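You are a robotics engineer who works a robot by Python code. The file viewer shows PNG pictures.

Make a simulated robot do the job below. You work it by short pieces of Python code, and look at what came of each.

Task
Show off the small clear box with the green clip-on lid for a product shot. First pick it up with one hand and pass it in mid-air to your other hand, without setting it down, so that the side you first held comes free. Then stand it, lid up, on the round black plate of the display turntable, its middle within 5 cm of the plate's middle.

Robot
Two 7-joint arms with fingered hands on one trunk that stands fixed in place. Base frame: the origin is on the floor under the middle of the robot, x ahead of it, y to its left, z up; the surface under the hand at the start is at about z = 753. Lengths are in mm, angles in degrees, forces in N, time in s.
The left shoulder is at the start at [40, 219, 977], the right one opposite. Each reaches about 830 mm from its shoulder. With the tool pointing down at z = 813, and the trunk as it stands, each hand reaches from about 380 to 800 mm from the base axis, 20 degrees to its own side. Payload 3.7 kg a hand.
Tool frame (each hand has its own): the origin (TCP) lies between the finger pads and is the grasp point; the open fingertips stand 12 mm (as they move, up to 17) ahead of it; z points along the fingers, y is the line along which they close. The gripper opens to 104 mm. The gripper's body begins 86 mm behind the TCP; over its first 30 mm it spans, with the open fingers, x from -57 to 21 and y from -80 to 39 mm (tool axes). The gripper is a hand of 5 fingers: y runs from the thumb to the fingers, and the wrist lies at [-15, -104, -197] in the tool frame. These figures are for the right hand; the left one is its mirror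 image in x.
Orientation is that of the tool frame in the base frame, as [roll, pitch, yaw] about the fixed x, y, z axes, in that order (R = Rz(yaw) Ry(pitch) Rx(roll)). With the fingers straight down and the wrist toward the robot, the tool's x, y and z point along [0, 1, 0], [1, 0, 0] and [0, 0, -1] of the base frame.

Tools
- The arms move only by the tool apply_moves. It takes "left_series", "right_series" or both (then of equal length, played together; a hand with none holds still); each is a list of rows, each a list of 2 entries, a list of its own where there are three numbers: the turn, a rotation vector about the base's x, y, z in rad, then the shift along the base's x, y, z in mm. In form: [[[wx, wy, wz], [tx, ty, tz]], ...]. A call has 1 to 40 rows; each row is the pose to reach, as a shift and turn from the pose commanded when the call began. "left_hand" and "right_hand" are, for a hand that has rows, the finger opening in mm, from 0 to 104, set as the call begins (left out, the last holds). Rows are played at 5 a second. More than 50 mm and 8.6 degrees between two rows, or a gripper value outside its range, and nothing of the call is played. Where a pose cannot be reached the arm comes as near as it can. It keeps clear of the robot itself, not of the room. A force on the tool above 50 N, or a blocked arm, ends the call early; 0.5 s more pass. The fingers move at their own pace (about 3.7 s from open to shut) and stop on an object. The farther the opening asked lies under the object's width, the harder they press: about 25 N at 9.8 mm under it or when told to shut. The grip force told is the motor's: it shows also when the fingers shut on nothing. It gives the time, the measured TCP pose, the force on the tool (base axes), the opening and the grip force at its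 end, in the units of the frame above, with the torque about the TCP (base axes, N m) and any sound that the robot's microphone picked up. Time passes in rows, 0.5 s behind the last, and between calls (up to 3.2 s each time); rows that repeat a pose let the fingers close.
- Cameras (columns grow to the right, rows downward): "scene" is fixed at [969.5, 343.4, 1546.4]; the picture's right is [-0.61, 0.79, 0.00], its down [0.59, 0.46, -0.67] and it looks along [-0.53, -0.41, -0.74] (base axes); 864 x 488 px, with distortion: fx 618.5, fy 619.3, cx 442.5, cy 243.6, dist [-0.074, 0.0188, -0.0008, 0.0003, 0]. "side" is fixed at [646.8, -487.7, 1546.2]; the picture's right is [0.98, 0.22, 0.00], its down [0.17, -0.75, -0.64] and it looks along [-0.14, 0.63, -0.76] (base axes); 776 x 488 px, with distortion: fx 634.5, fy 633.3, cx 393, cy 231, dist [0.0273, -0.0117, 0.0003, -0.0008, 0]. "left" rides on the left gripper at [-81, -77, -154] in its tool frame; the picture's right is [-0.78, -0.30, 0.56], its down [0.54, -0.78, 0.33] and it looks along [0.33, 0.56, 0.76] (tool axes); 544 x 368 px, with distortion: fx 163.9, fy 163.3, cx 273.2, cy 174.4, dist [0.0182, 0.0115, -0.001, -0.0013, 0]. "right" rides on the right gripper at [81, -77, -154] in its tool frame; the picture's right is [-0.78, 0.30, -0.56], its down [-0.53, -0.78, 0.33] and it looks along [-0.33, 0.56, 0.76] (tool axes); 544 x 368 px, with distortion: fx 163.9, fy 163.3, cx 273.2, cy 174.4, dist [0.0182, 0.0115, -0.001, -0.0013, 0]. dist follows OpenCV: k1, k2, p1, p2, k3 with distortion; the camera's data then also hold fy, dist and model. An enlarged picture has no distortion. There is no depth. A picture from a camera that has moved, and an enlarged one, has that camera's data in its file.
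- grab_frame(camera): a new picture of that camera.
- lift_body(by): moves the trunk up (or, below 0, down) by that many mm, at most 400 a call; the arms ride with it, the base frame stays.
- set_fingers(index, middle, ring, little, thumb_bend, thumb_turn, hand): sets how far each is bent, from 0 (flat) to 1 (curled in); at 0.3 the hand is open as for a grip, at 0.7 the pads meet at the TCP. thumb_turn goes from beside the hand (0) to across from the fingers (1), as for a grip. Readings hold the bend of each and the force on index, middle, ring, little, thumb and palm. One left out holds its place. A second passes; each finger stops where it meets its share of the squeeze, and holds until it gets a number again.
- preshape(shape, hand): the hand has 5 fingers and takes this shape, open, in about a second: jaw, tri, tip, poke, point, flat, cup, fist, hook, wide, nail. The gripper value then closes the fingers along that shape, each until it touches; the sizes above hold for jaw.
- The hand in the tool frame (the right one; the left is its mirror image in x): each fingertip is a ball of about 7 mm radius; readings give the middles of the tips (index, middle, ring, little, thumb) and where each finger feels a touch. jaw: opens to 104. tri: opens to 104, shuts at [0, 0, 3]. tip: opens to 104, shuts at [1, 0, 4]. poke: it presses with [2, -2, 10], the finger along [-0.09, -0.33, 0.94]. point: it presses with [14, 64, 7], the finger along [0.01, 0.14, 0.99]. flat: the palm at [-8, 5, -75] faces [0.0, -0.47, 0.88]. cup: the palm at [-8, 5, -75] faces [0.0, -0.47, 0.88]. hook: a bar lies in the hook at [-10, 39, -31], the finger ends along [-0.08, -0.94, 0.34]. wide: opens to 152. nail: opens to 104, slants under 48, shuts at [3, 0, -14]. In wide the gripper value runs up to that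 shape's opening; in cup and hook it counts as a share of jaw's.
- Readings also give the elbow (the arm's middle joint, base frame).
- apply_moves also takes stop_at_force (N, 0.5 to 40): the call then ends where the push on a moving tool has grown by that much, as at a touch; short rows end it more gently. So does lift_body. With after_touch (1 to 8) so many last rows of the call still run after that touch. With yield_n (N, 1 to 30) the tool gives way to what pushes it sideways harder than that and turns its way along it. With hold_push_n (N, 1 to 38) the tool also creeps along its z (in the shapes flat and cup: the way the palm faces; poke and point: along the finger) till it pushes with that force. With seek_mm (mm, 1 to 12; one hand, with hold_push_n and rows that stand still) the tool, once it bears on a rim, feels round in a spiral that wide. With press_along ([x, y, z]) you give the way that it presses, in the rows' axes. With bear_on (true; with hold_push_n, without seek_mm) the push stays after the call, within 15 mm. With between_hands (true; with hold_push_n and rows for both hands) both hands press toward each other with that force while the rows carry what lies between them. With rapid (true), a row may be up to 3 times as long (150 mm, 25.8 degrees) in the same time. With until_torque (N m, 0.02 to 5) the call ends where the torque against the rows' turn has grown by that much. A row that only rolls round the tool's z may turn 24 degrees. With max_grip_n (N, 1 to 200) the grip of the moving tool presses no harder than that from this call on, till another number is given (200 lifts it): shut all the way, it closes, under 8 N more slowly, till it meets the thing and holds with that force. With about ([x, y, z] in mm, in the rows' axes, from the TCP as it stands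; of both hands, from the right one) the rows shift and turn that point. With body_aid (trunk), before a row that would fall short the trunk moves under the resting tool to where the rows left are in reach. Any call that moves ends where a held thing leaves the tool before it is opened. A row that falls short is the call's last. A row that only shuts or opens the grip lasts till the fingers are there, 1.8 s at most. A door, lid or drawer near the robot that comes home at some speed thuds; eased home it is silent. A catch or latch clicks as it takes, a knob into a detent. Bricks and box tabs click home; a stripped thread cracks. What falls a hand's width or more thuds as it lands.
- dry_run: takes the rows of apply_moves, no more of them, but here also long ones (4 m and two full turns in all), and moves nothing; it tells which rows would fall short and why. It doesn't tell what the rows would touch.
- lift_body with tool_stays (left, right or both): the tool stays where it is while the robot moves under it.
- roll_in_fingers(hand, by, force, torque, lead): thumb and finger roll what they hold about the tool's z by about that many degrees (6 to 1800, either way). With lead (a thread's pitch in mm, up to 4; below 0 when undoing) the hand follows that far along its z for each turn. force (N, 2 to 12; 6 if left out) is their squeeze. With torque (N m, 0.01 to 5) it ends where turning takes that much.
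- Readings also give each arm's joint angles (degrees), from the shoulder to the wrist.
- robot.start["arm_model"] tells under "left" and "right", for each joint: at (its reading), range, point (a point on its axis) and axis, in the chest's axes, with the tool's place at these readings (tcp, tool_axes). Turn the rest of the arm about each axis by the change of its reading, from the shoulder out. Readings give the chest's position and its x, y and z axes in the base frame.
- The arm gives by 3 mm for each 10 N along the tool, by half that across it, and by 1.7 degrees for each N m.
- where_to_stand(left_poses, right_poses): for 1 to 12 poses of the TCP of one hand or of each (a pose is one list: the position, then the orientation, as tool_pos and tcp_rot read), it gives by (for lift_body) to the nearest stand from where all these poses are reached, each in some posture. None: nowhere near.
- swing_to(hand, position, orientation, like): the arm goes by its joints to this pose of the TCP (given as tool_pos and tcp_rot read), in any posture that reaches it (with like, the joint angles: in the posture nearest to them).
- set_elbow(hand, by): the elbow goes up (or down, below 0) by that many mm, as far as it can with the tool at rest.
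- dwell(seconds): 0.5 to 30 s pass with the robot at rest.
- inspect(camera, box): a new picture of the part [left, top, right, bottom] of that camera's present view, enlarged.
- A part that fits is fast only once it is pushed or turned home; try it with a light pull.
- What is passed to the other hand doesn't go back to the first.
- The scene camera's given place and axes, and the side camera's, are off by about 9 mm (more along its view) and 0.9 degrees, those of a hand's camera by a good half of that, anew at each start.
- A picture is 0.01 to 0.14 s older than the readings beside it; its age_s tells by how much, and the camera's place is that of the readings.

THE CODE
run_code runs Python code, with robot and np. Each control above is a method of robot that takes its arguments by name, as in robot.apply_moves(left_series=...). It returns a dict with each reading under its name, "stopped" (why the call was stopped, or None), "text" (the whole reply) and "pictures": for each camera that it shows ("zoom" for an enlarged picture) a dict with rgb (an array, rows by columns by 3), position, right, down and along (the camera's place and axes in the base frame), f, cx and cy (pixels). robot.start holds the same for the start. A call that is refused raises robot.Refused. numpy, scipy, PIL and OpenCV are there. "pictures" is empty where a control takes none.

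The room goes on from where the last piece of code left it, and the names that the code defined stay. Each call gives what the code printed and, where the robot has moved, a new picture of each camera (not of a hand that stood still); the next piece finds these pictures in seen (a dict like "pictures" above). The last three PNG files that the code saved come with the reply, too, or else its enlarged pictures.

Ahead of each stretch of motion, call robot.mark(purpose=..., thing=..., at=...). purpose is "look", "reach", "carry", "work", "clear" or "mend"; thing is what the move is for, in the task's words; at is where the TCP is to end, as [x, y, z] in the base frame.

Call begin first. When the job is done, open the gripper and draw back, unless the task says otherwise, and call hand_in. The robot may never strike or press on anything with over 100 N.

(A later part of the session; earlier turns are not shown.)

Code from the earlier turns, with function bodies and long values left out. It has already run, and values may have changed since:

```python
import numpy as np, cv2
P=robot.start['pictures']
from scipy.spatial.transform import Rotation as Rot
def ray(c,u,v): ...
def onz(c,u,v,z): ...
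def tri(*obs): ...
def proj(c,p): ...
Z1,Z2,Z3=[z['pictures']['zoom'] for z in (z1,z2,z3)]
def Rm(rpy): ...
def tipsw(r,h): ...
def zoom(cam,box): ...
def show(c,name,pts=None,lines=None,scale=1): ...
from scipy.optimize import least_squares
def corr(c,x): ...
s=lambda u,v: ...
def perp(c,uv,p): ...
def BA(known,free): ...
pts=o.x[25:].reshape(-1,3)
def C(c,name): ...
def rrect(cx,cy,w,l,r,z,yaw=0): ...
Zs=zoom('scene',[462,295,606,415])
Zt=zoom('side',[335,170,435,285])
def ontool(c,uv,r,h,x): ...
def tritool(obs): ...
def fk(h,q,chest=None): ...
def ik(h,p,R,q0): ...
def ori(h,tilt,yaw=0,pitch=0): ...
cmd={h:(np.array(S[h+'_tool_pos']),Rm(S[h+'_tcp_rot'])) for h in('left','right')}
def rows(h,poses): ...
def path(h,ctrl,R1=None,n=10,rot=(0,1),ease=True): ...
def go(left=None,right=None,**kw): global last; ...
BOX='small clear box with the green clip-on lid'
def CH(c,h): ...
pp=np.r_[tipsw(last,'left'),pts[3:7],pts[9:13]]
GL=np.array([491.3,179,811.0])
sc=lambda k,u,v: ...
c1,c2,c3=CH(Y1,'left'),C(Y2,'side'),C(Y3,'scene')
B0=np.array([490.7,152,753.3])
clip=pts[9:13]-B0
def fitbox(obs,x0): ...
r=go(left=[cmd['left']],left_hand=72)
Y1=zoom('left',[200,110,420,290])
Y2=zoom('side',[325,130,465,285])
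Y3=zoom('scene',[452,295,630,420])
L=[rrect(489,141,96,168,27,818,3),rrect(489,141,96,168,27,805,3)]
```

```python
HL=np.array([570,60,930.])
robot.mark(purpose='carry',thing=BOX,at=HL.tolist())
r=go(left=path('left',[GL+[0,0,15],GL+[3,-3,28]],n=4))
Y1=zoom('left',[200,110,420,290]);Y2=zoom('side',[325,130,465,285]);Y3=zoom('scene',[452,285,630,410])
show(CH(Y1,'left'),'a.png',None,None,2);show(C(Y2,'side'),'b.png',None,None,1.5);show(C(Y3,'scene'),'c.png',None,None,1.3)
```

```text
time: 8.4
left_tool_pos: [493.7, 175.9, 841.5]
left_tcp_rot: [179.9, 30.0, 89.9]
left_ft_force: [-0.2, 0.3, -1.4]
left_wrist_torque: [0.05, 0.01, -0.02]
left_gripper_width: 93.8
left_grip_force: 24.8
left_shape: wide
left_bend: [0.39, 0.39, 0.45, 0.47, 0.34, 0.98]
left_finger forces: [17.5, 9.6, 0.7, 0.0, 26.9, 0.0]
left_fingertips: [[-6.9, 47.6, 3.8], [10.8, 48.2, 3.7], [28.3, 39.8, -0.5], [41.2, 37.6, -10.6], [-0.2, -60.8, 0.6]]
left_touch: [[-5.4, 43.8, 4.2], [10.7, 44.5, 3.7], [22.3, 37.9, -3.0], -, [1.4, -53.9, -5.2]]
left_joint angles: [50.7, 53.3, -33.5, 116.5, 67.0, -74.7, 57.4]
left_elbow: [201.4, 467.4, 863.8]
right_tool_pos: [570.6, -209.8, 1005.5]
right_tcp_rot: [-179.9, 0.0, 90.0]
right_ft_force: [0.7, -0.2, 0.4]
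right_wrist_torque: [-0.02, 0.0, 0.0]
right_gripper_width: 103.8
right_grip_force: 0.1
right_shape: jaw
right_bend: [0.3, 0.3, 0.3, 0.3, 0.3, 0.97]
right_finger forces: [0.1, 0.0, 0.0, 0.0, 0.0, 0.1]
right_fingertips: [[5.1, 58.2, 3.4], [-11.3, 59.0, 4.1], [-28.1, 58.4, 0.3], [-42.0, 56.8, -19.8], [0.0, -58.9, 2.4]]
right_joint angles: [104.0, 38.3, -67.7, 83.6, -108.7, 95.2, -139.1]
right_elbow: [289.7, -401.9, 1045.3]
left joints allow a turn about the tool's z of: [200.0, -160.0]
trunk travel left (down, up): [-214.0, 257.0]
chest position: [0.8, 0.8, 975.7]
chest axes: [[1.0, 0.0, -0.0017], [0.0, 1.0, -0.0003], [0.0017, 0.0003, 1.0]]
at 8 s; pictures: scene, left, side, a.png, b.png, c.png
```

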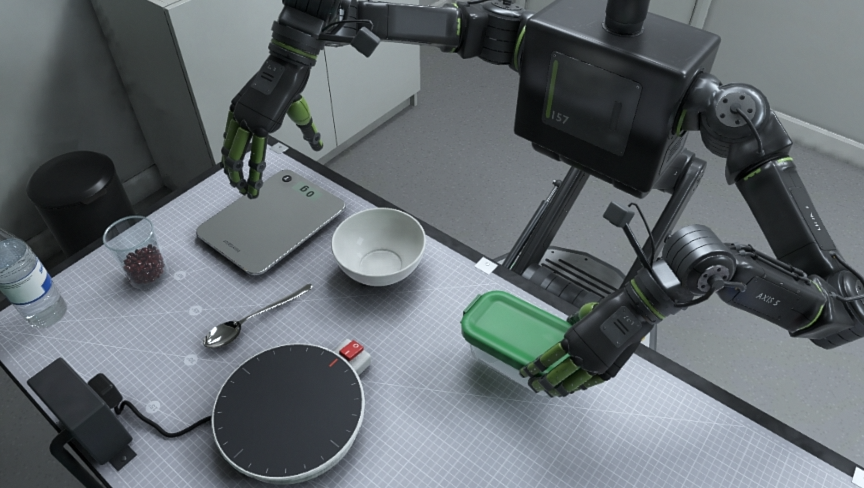

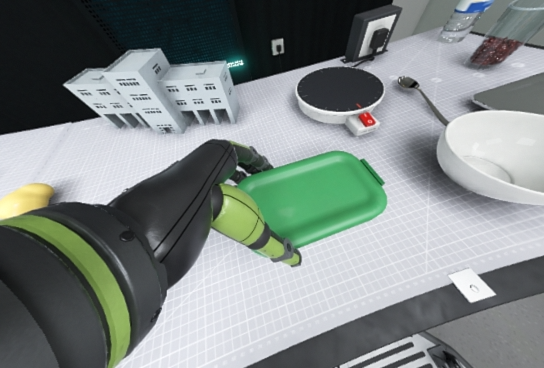

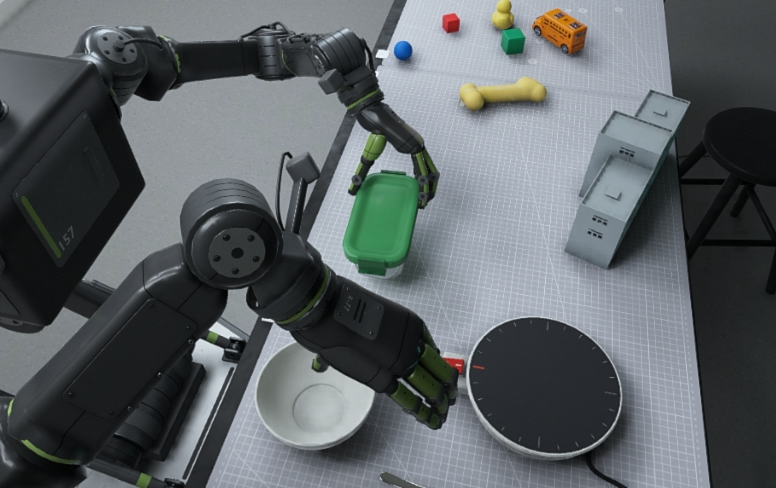

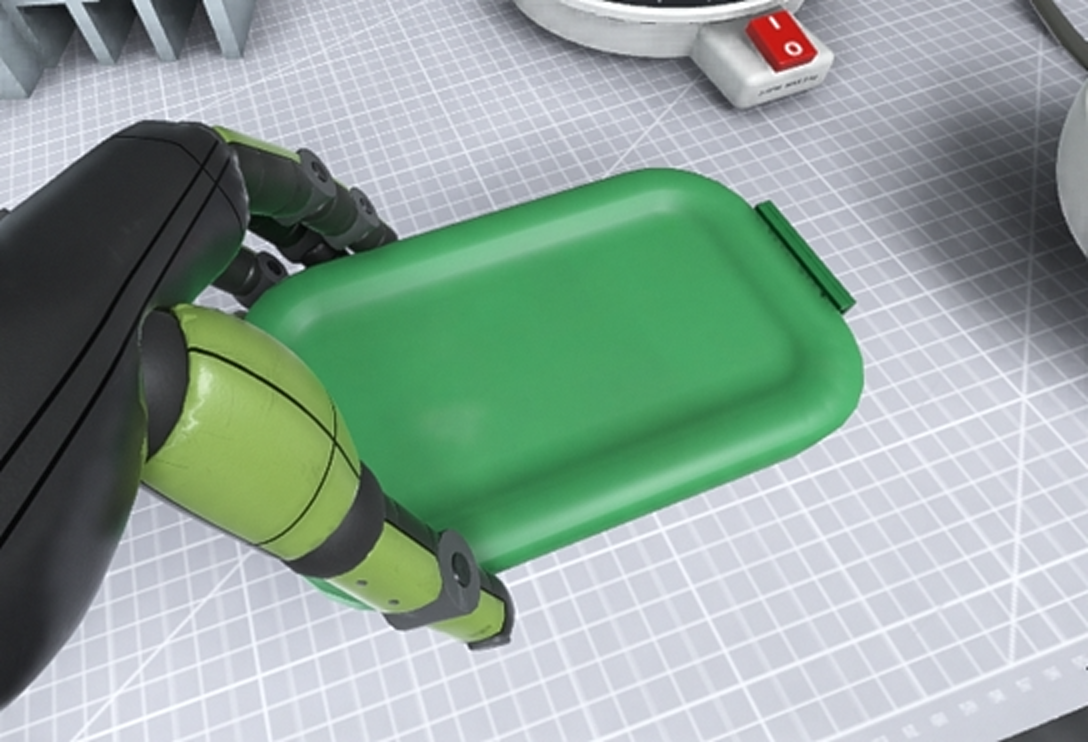

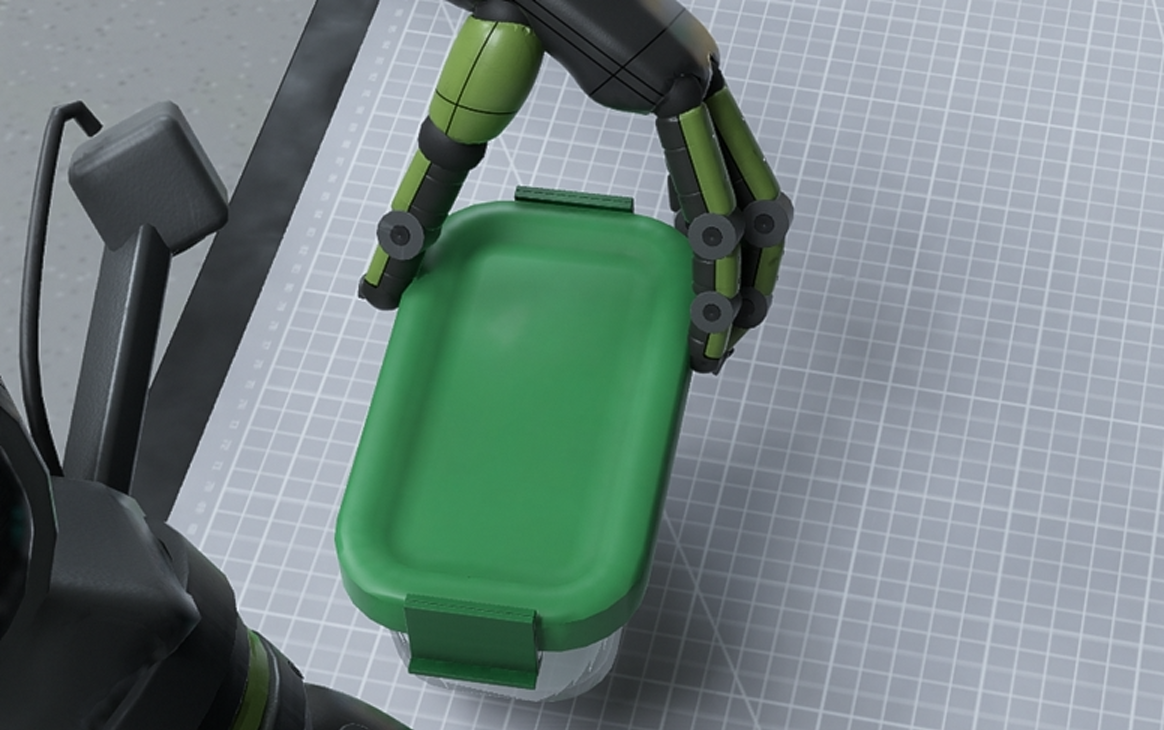

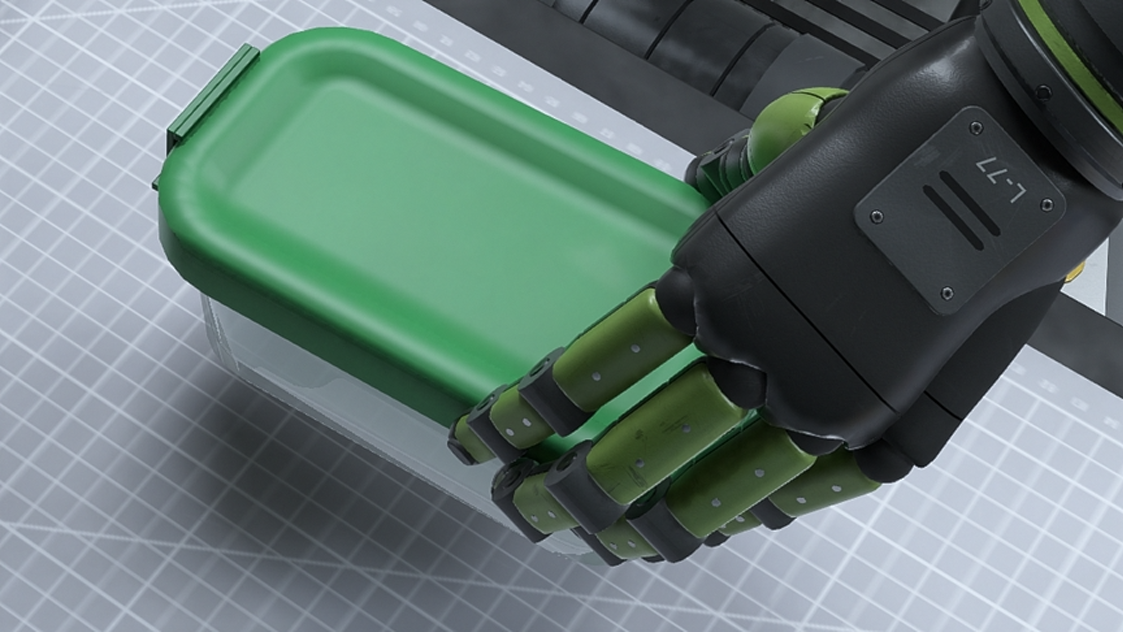

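```python
def edgepts(c,step=4):
    hsv=cv2.cvtColor(np.ascontiguousarray(c['rgb']),cv2.COLOR_RGB2HSV).astype(int)
    m=((hsv[...,0]>58)&(hsv[...,0]<88)&(hsv[...,1]>65)&(hsv[...,2]>25)).astype(np.uint8)
    m=cv2.morphologyEx(m,cv2.MORPH_CLOSE,np.ones((3,3)));m=cv2.morphologyEx(m,cv2.MORPH_OPEN,np.ones((3,3)))
    ct=max(cv2.findContours(m,cv2.RETR_EXTERNAL,cv2.CHAIN_APPROX_NONE)[0],key=cv2.contourArea)
    mm=np.zeros_like(m);cv2.drawContours(mm,[ct],-1,1,-1)
    bad=(cv2.dilate(mm,np.ones((5,5)))==0)&((hsv[...,2]<75)|(hsv[...,1]>90))
    bad[:2]=bad[-2:]=True;bad[:,:2]=bad[:,-2:]=True
    bad=cv2.dilate(bad.astype(np.uint8),np.ones((17,17)))
    ct=ct[:,0];return ct[bad[ct[:,1],ct[:,0]]==0][::step].astype(float)
def parts(g):
    w,l,r_,z0,z1,f,cw,ct,cy,tz,ty=g
    lid=[rrect(0,0,w,l,r_,z0)]+[rrect(0,0,w-2*f*(1-np.cos(a)),l-2*f*(1-np.cos(a)),r_-f*(1-np.cos(a)),z1-f+f*np.sin(a)) for a in np.radians([0,30,60,90])]
    out=[np.concatenate(lid)]
    for sg in(-1,1):
        out.append(np.array([[x,sg*y,z] for x in(-cw,cw) for y in(cy-4,cy) for z in(tz,ct)]))
        out.append(np.array([[x,sg*y,z] for x in(-cw,cw) for y in(cy-4,ty) for z in(tz,tz+1.5)]))
    return out
def sd(c,E,x,g):
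    R=Rm(x[3:]);D=[]
    for pt in parts(g):
        uv=proj(c,pt@R.T+x[:3]);H=uv[cv2.convexHull(uv.astype(np.float32),returnPoints=False)[:,0]]
        e=np.roll(H,-1,0)-H;n=np.c_[e[:,1],-e[:,0]];n/=np.linalg.norm(n,axis=1)[:,None]+1e-12
        if (n[0]@(H.mean(0)-H[0]))>0:n=-n
        D.append((E@n.T-(H*n).sum(1)).max(1))
    return (np.min(D,0)+.5)*np.linalg.norm(x[:3]+[0,0,60]-c['position'])/c['f']
cs=[C(Zs,'scene'),C(Zt,'side'),C(Z3,'left')];Es=[edgepts(c) for c in cs]
g0=np.array([96,168,27,51.7,69,4,20,70.5,87,45,92.])
o=least_squares(lambda v:np.r_[np.concatenate([sd(c,E,np.r_[v[0],v[1],753.3,0,0,v[2]],v[3:]) for c,E in zip(cs,Es)]),(v[3:]-g0)*.3],np.r_[490.7,152,0,g0],loss='soft_l1',f_scale=.4)
G=o.x[3:];print(o.x,np.std(o.fun))
def fitsil(cs,x0,save=True):
    Es=[edgepts(c) for c in cs]
    f=lambda x:np.concatenate([sd(c,E,x,G) for c,E in zip(cs,Es)])
    o=least_squares(f,np.array(x0,float),loss='soft_l1',f_scale=2);o=least_squares(f,o.x,loss='cauchy',f_scale=.7)
    x=o.x;print('pose',x,'med res',round(float(np.median(np.abs(o.fun))),2),[len(E) for E in Es])
    if save:
        R=Rm(x[3:]);L=[a@R.T+x[:3] for a in(rrect(0,0,G[0],G[1],G[2],G[3]),rrect(0,0,G[0],G[1],G[2],G[4]-G[5]),rrect(0,0,72,138,18,0))]
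        for c,n in zip(cs,'abc'): show(c,n+'.png',clip@R.T+x[:3],L,1.4 if c['rgb'].shape[1]>600 else 2)
    return x
xb=fitsil([CH(Y1,'left'),C(Y2,'side'),C(Y3,'scene')],[491,136,776,3,-3,2])
def inbox(p,x): return (np.array(p)-x[:3])@Rm(x[3:])
print(inbox(tipsw(last,'left'),xb))
```

```text
[491.3 152.   -0.1  93.6 165.   27.5  48.7  67.6  -1.4  19.8  69.5  87.2  41.7  92.9] 0.7437016865488778
pose [493.  139.3 775.7   3.7  -2.4   1.6] med res 0.21 [116, 167, 181]
[[ 51.8  31.4  62.1]
 [ 52.5  46.1  52.3]
 [ 44.4  63.3  46.4]
 [ 42.8  79.7  47.7]
 [-56.2  42.1  65.2]]
at 8 s; pictures: a.png, b.png, c.png
```

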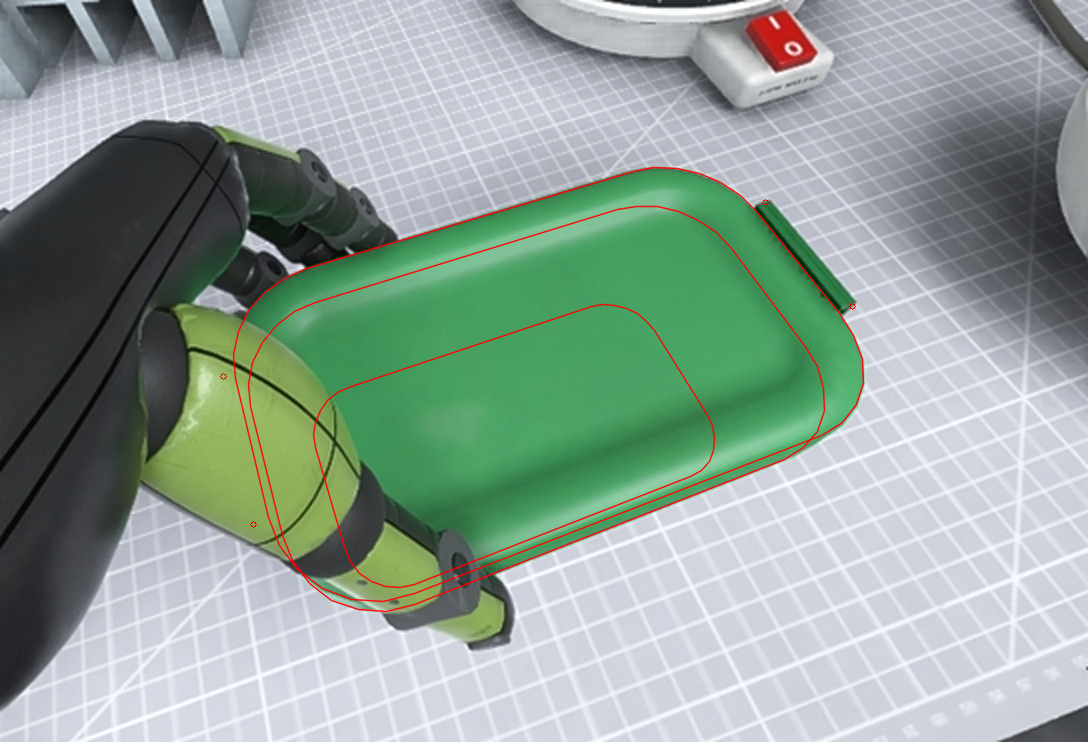

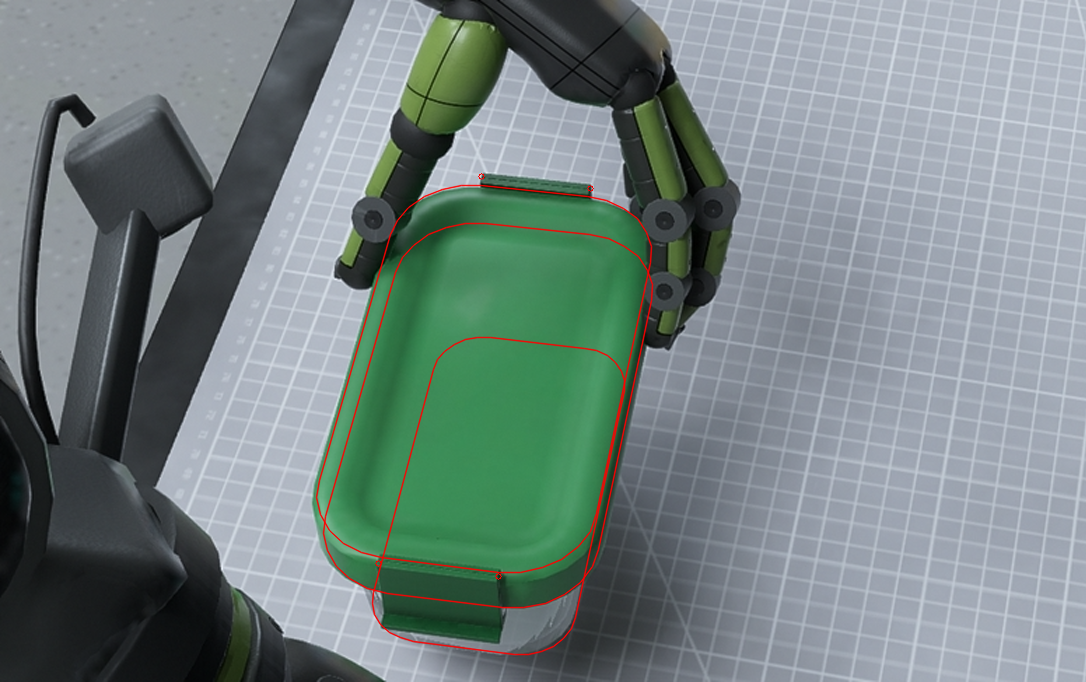

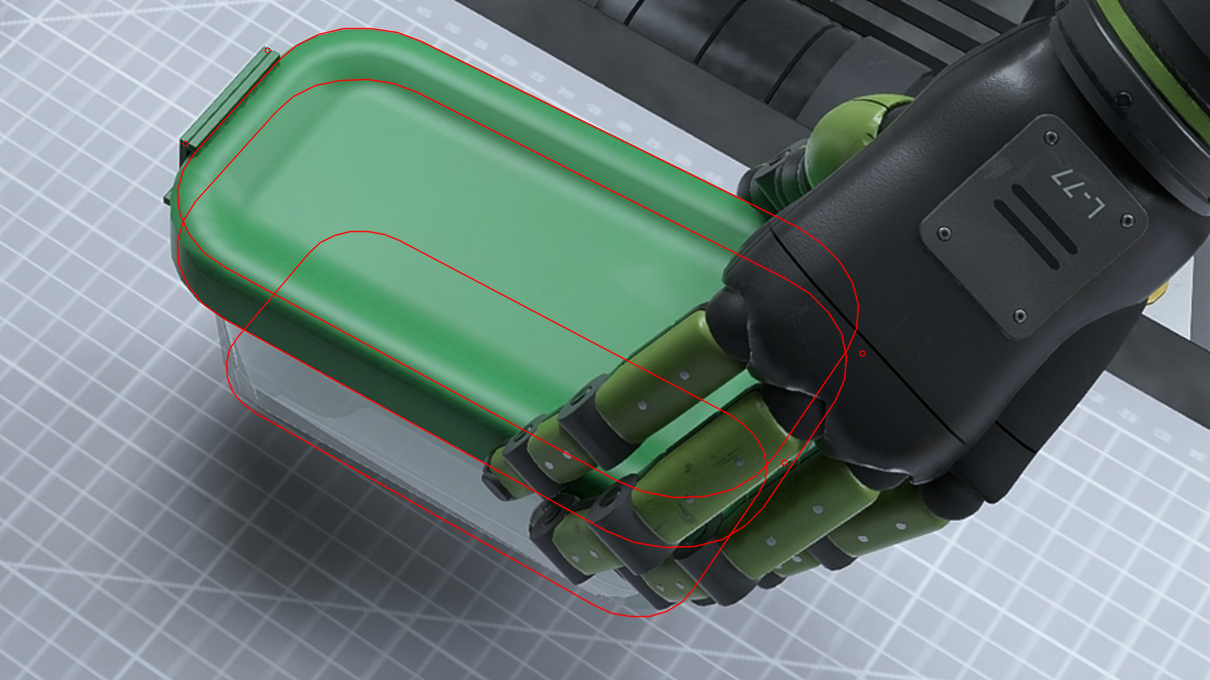

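```python
def pose(r,h): return np.array(r[h+'_tool_pos']),Rm(r[h+'_tcp_rot'])
HB=np.array([560,65,855.])
gR=np.array([2.5,-18,56.]);RR=ori('right',27)
robot.mark(purpose='reach',thing=BOX,at=(HB+gR).tolist())
last=r=robot.preshape(shape='wide',hand='right')
for k in('time','left_finger forces','left_fingertips','left_touch','right_gripper_width'):print(k,r[k])
Y1=zoom('left',[200,110,420,290]);Y2=zoom('side',[325,130,465,285]);Y3=zoom('scene',[452,285,630,410])
xb=fitsil([CH(Y1,'left'),C(Y2,'side'),C(Y3,'scene')],xb,save=False)
print(inbox(tipsw(last,'left'),xb))
pl,Rl=pose(last,'left');gL=inbox(pl,xb);RLb=Rm(xb[3:]).T@Rl
print(gL,Rot.from_matrix(RLb).as_euler('xyz',degrees=True))
preR=HB+gR+[0,-28,48]
Lp=path('left',[cmd['left'][0]+[10,-15,55],HB+gL],RLb,n=10)
Rp=path('right',[preR+[0,-70,45],preR],RR,n=10,rot=(0,.8))
print(robot.dry_run(left_series=rows('left',Lp+[Lp[-1]]),right_series=rows('right',Rp+[(HB+gR,RR)]))['text'])
camc=lambda h,p,R:p+R@np.array([85 if h=='right' else -85,-84,-164])
print([round(np.linalg.norm(camc('left',*a)-camc('right',*b))) for a,b in zip(Lp+[Lp[-1]],Rp+[(HB+gR,RR)])])
```

```text
time 9.3
left_finger forces [16.5, 8.6, 1.4, 0.1, 24.5, 0.1]
left_fingertips [[-6.9, 47.6, 3.8], [10.8, 48.2, 3.7], [26.7, 39.1, 0.3], [41.3, 37.8, -10.7], [0.2, -61.8, 1.1]]
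left_touch [[-6.0, 42.8, 3.9], [10.8, 42.6, 4.1], [22.5, 36.9, -2.9], None, [0.7, -55.9, -3.9]]
right_gripper_width 147.4
pose [492.9 140.4 774.4   4.5  -2.9   1.6] med res 0.25 [114, 166, 179]
[[ 52.4  31.5  61.9]
 [ 53.   46.1  51.9]
 [ 44.1  61.4  46.1]
 [ 43.4  79.7  46.9]
 [-56.6  42.3  65.3]]
[ 5.1 40.8 63.4] [-176.7   34.6   90.1]
every row is in reach
left fingertips at the last pose, as now bent (base frame): [[611.0, 97.0, 918.0], [612.0, 111.0, 908.0], [603.0, 127.0, 903.0], [603.0, 145.0, 904.0], [502.0, 107.0, 922.0]]
right fingertips at the last pose, as now bent (base frame): [[645.0, 46.0, 926.0], [643.0, 32.0, 917.0], [643.0, 16.0, 911.0], [638.0, -9.0, 922.0], [480.0, 40.0, 923.0]]
[341, 325, 303, 276, 247, 217, 190, 159, 133, 118, 85]
at 9 s; pictures: scene, right, side, 052_zoom.png, 053_zoom.png, 054_zoom.png
```

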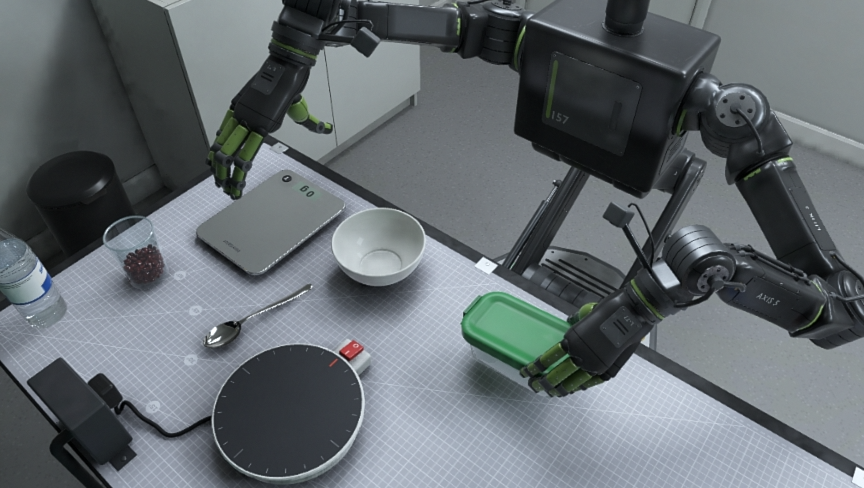

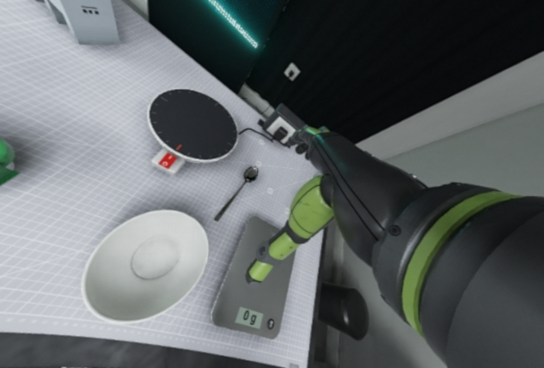

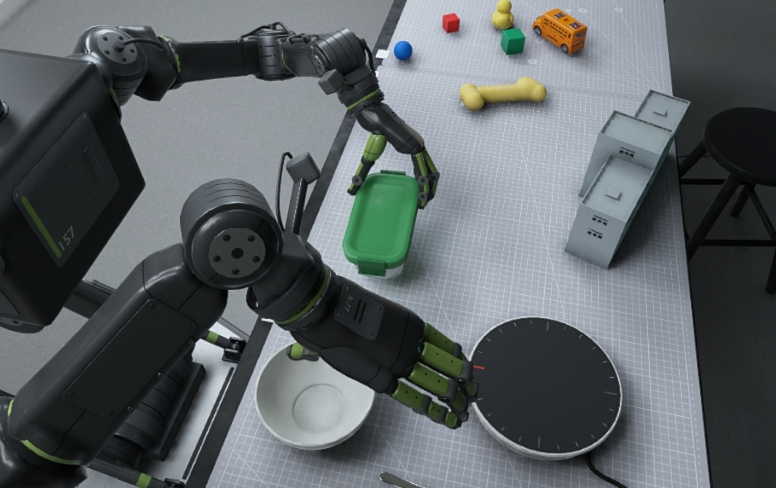

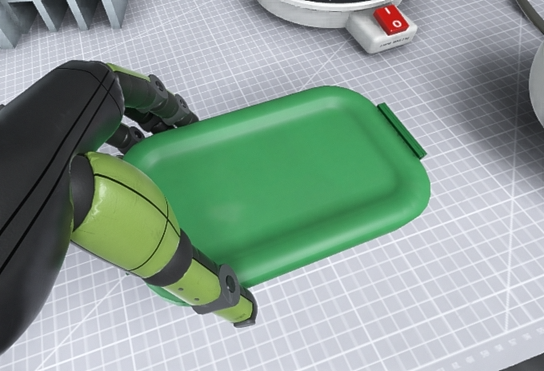

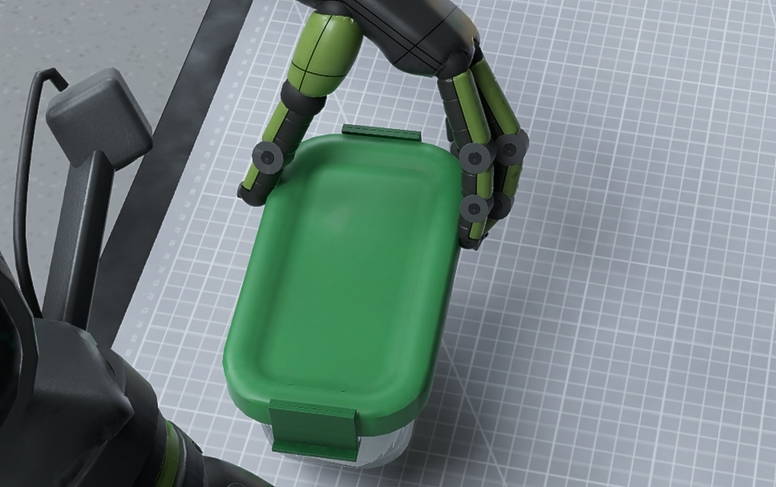

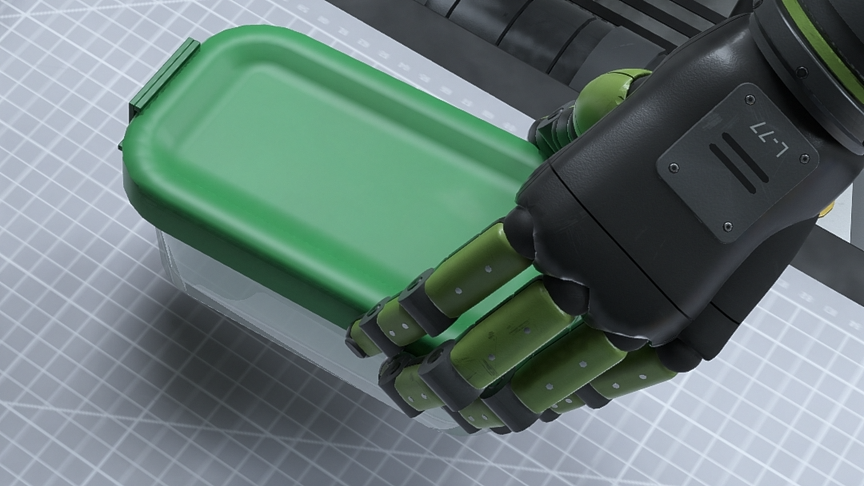

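```python
robot.mark(purpose='carry',thing=BOX,at=(HB+gL).tolist())
Lp=path('left',[cmd['left'][0]+[10,-15,55],HB+gL],Rm([-2,0.5,0])@RLb,n=9)
Rp=path('right',[preR+[0,-70,45],preR],RR,n=9,rot=(0,.8))
r=go(left=Lp,right=Rp,right_hand=118)
def boxzoom(cam,x,m=12):
    c=robot.grab_frame(camera=cam)['pictures'][cam];f=CH if cam in('left','right') else C
    uv=proj(f(c,cam),np.r_[np.concatenate(parts(G)),rrect(0,0,72,138,18,0)]@Rm(x[3:]).T+x[:3]);H,W=c['rgb'].shape[:2]
    a=np.maximum(uv.min(0)-m,0);b=np.minimum(uv.max(0)+m,[W,H])
    return f(zoom(cam,[int(a[0]),int(a[1]),int(b[0]),int(b[1])]),cam)
x0=np.r_[HB,0,0,0]
cs=[boxzoom(k,x0) for k in('right','side','scene','left')]
xb=fitsil(cs,x0);print(inbox(tipsw(last,'left'),xb));print(inbox(tipsw(last,'right'),xb))
```

```text
time: 12.3
left_tool_pos: [565.0, 105.1, 920.8]
left_tcp_rot: [-176.3, 36.6, 90.3]
left_ft_force: [-0.6, -0.6, -0.5]
left_wrist_torque: [0.05, -0.02, -0.03]
left_gripper_width: 93.1
left_grip_force: 24.8
left_shape: wide
left_bend: [0.39, 0.39, 0.46, 0.47, 0.24, 0.98]
left_finger forces: [16.4, 8.1, 1.1, 0.0, 24.0, 0.0]
left_fingertips: [[-5.6, 46.8, 3.8], [11.7, 47.0, 4.5], [27.4, 38.7, 0.3], [42.2, 37.1, -10.6], [-1.2, -62.2, 1.1]]
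left_touch: [[-5.6, 43.3, 3.9], [11.0, 43.5, 4.0], [23.0, 36.9, -3.1], -, [0.0, -54.9, -4.1]]
left_joint angles: [68.8, 34.6, -37.7, 95.1, 68.8, -81.7, 56.5]
left_elbow: [297.0, 388.4, 895.6]
right_tool_pos: [564.2, 16.9, 959.6]
right_tcp_rot: [-180.0, -27.0, 89.8]
right_ft_force: [-0.6, 0.2, -0.1]
right_wrist_torque: [-0.02, 0.0, 0.0]
right_gripper_width: 118.5
right_grip_force: 0.2
right_shape: wide
right_bend: [0.27, 0.26, 0.25, 0.23, 0.09, 0.97]
right_finger forces: [0.1, 0.0, 0.0, 0.0, 0.1, 0.0]
right_fingertips: [[6.3, 65.4, -1.0], [-10.5, 66.3, -0.5], [-28.4, 66.2, -3.7], [-42.2, 64.0, -24.6], [0.5, -65.9, -2.1]]
right_joint angles: [93.4, 22.3, -65.7, 89.2, -112.7, 78.7, -105.8]
right_elbow: [339.5, -323.6, 1003.6]
left joints allow a turn about the tool's z of: [120.0, -110.0]
right joints allow a turn about the tool's z of: [90.0, -50.0]
trunk travel left (down, up): [-214.0, 257.0]
chest position: [2.8, 0.8, 976.5]
chest axes: [[1.0, 0.0, -0.0023], [0.0, 1.0, -0.0006], [0.0023, 0.0006, 1.0]]
pose [556.6  63.  857.1  -2.5   1.8   1. ] med res 0.47 [106, 85, 129, 98]
[[ 53.6  30.   64.6]
 [ 54.2  44.   54.4]
 [ 46.6  59.7  49.2]
 [ 46.   78.1  50. ]
 [-55.   40.7  66.9]]
[[  68.9  -47.1  106.5]
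 [  69.7  -61.5   97.8]
 [  69.4  -78.7   91.8]
 [  66.4 -100.9  103.1]
 [ -62.4  -49.7  100.6]]
at 12 s; pictures: scene, right, left, side, a.png, b.png, c.png
```

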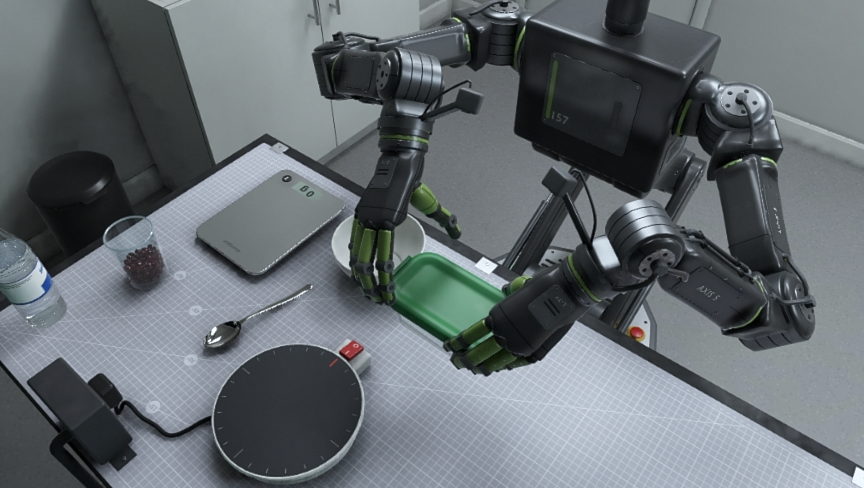

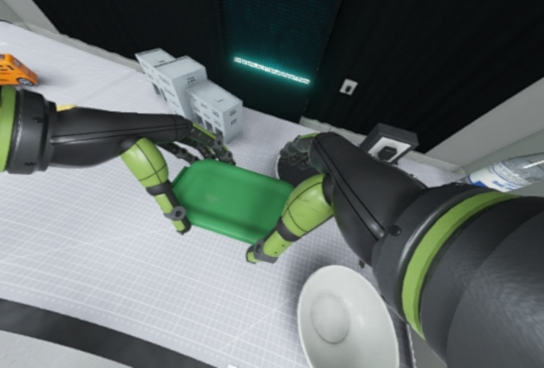

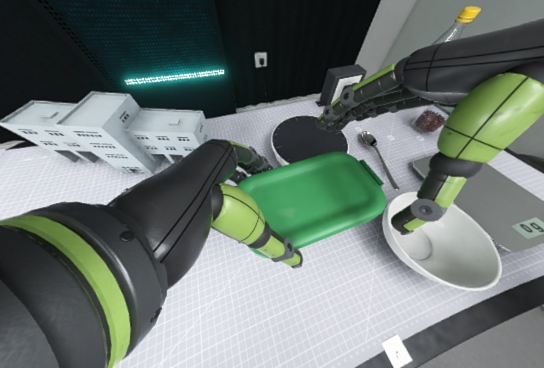

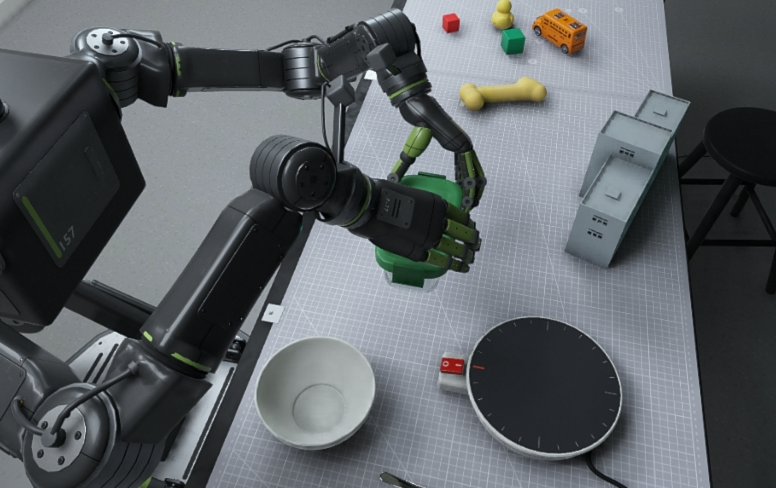

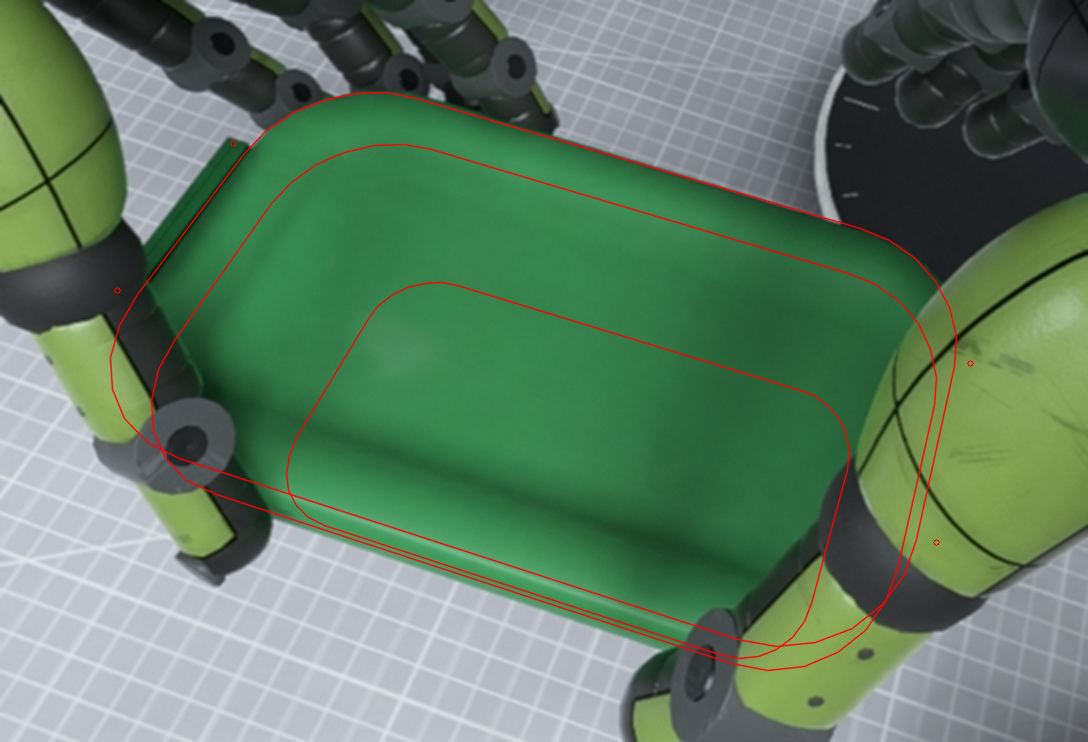

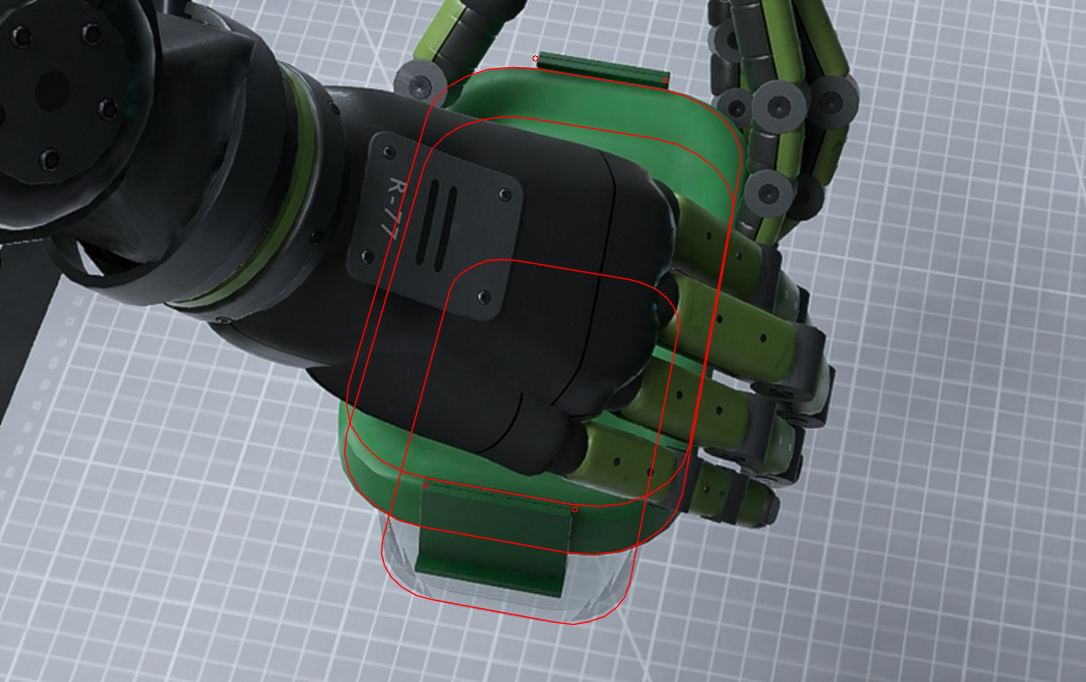

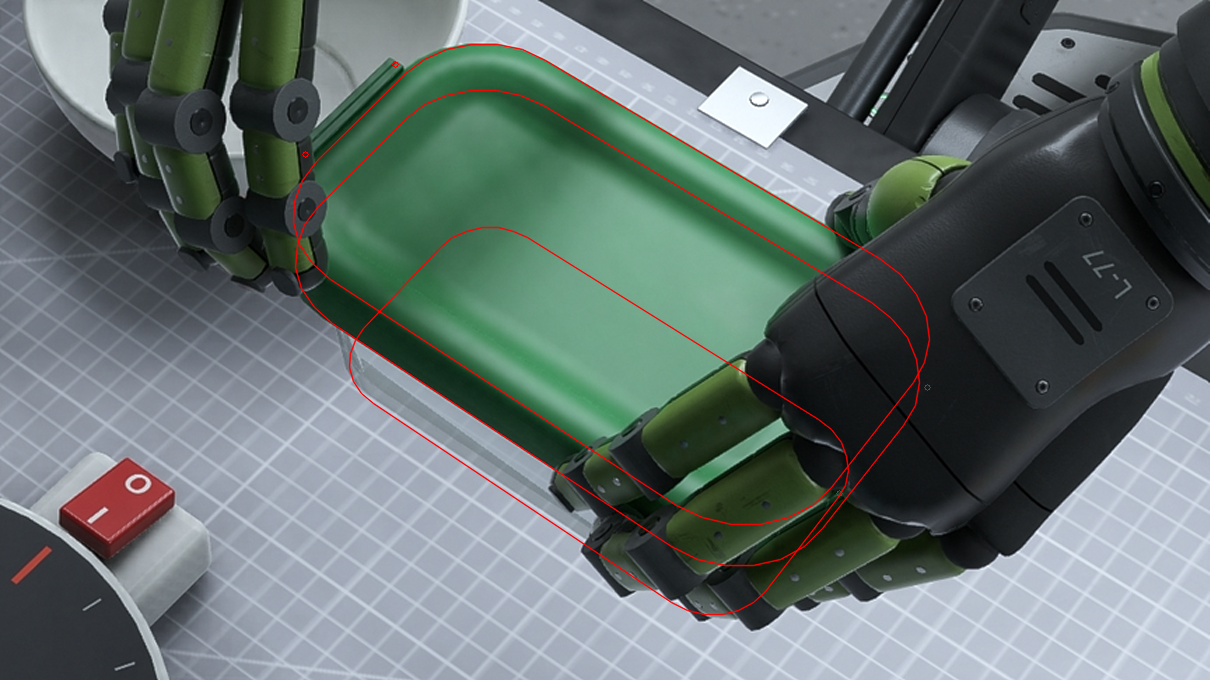

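```python
xb2=fitsil(cs[1:],xb,save=False)
xh=(xb+2*xb2)/3;Rb=Rm(xh[3:])
gR=np.array([3,-19,55.5]);GR=xh[:3]+Rb@gR;RRh=Rb@ori('right',27)
print(GR,np.linalg.norm(camc('left',*pose(last,'left'))-camc('right',GR,RRh)))
assert np.abs(xb2-xb).max()<3
robot.mark(purpose='reach',thing=BOX,at=GR.tolist())
r=r1=go(right=path('right',[GR],RRh,n=4),right_hand=112)
print(inbox(tipsw(last,'right'),xh))
cs=[boxzoom(k,xh) for k in('left','side','scene')]
xb=fitsil(cs,xh);print(inbox(tipsw(last,'left'),xb));print(inbox(tipsw(last,'right'),xb))
```

```text
pose [557.5  63.3 858.   -2.    1.5   0.6] med res 0.18 [85, 129, 98]
[562.   46.4 913.8] 84.40569828946175
time: 13.5
left_tool_pos: [565.1, 105.4, 920.8]
left_tcp_rot: [-176.3, 36.6, 90.3]
left_ft_force: [-0.6, -0.1, -0.8]
left_wrist_torque: [0.06, -0.01, 0.0]
left_gripper_width: 92.8
left_grip_force: 25.3
left_shape: wide
left_bend: [0.4, 0.39, 0.46, 0.47, 0.25, 0.98]
left_finger forces: [15.7, 8.2, 1.6, 0.0, 23.4, 0.0]
left_fingertips: [[-5.6, 46.8, 3.8], [11.7, 47.0, 4.5], [27.2, 37.7, 0.0], [41.9, 37.5, -11.0], [0.3, -62.5, 0.6]]
left_touch: [[-6.4, 43.3, 4.4], [11.3, 43.2, 3.8], [23.0, 36.7, -3.1], -, [0.5, -55.4, -5.4]]
left_joint angles: [68.8, 34.6, -37.7, 95.1, 68.8, -81.8, 56.5]
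left_elbow: [297.0, 388.4, 895.6]
right_tool_pos: [561.8, 45.0, 916.1]
right_tcp_rot: [-178.3, -24.7, 90.1]
right_ft_force: [-0.6, 0.7, 0.3]
right_wrist_torque: [-0.01, 0.05, -0.02]
right_gripper_width: 112.0
right_grip_force: 0.0
right_shape: wide
right_bend: [0.28, 0.28, 0.27, 0.26, 0.38, 0.97]
right_finger forces: [0.0, 0.1, 0.0, 0.1, 0.0, 0.0]
right_fingertips: [[6.4, 62.1, 0.6], [-11.4, 63.1, 1.8], [-27.5, 63.9, -2.0], [-42.2, 62.3, -21.3], [-0.3, -63.4, -1.3]]
right_joint angles: [90.7, 18.6, -69.3, 87.9, -115.7, 77.0, -104.5]
right_elbow: [347.5, -303.8, 986.8]
right joints allow a turn about the tool's z of: [90.0, -50.0]
trunk travel left (down, up): [-214.0, 257.0]
chest position: [2.9, 1.1, 976.5]
chest axes: [[1.0, 0.0, -0.0024], [0.0, 1.0, -0.0009], [0.0024, 0.0009, 1.0]]
[[ 64.8 -14.4  60.2]
 [ 65.9 -29.8  51.1]
 [ 66.7 -45.8  47.2]
 [ 65.1 -67.7  57.8]
 [-60.7 -21.3  58.7]]
pose [557.2  64.7 857.7  -1.1   1.4   0.4] med res 0.15 [48, 55, 60]
[[ 53.1  30.8  63. ]
 [ 53.5  44.5  52.4]
 [ 44.7  60.1  47.3]
 [ 45.2  78.4  47.7]
 [-55.8  41.8  65.1]]
[[ 65.1 -14.4  60.2]
 [ 66.2 -29.9  51.4]
 [ 67.1 -46.   47.8]
 [ 65.7 -67.7  58.8]
 [-60.4 -22.2  59.2]]
at 14 s; pictures: scene, right, side, a.png, b.png, c.png
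```

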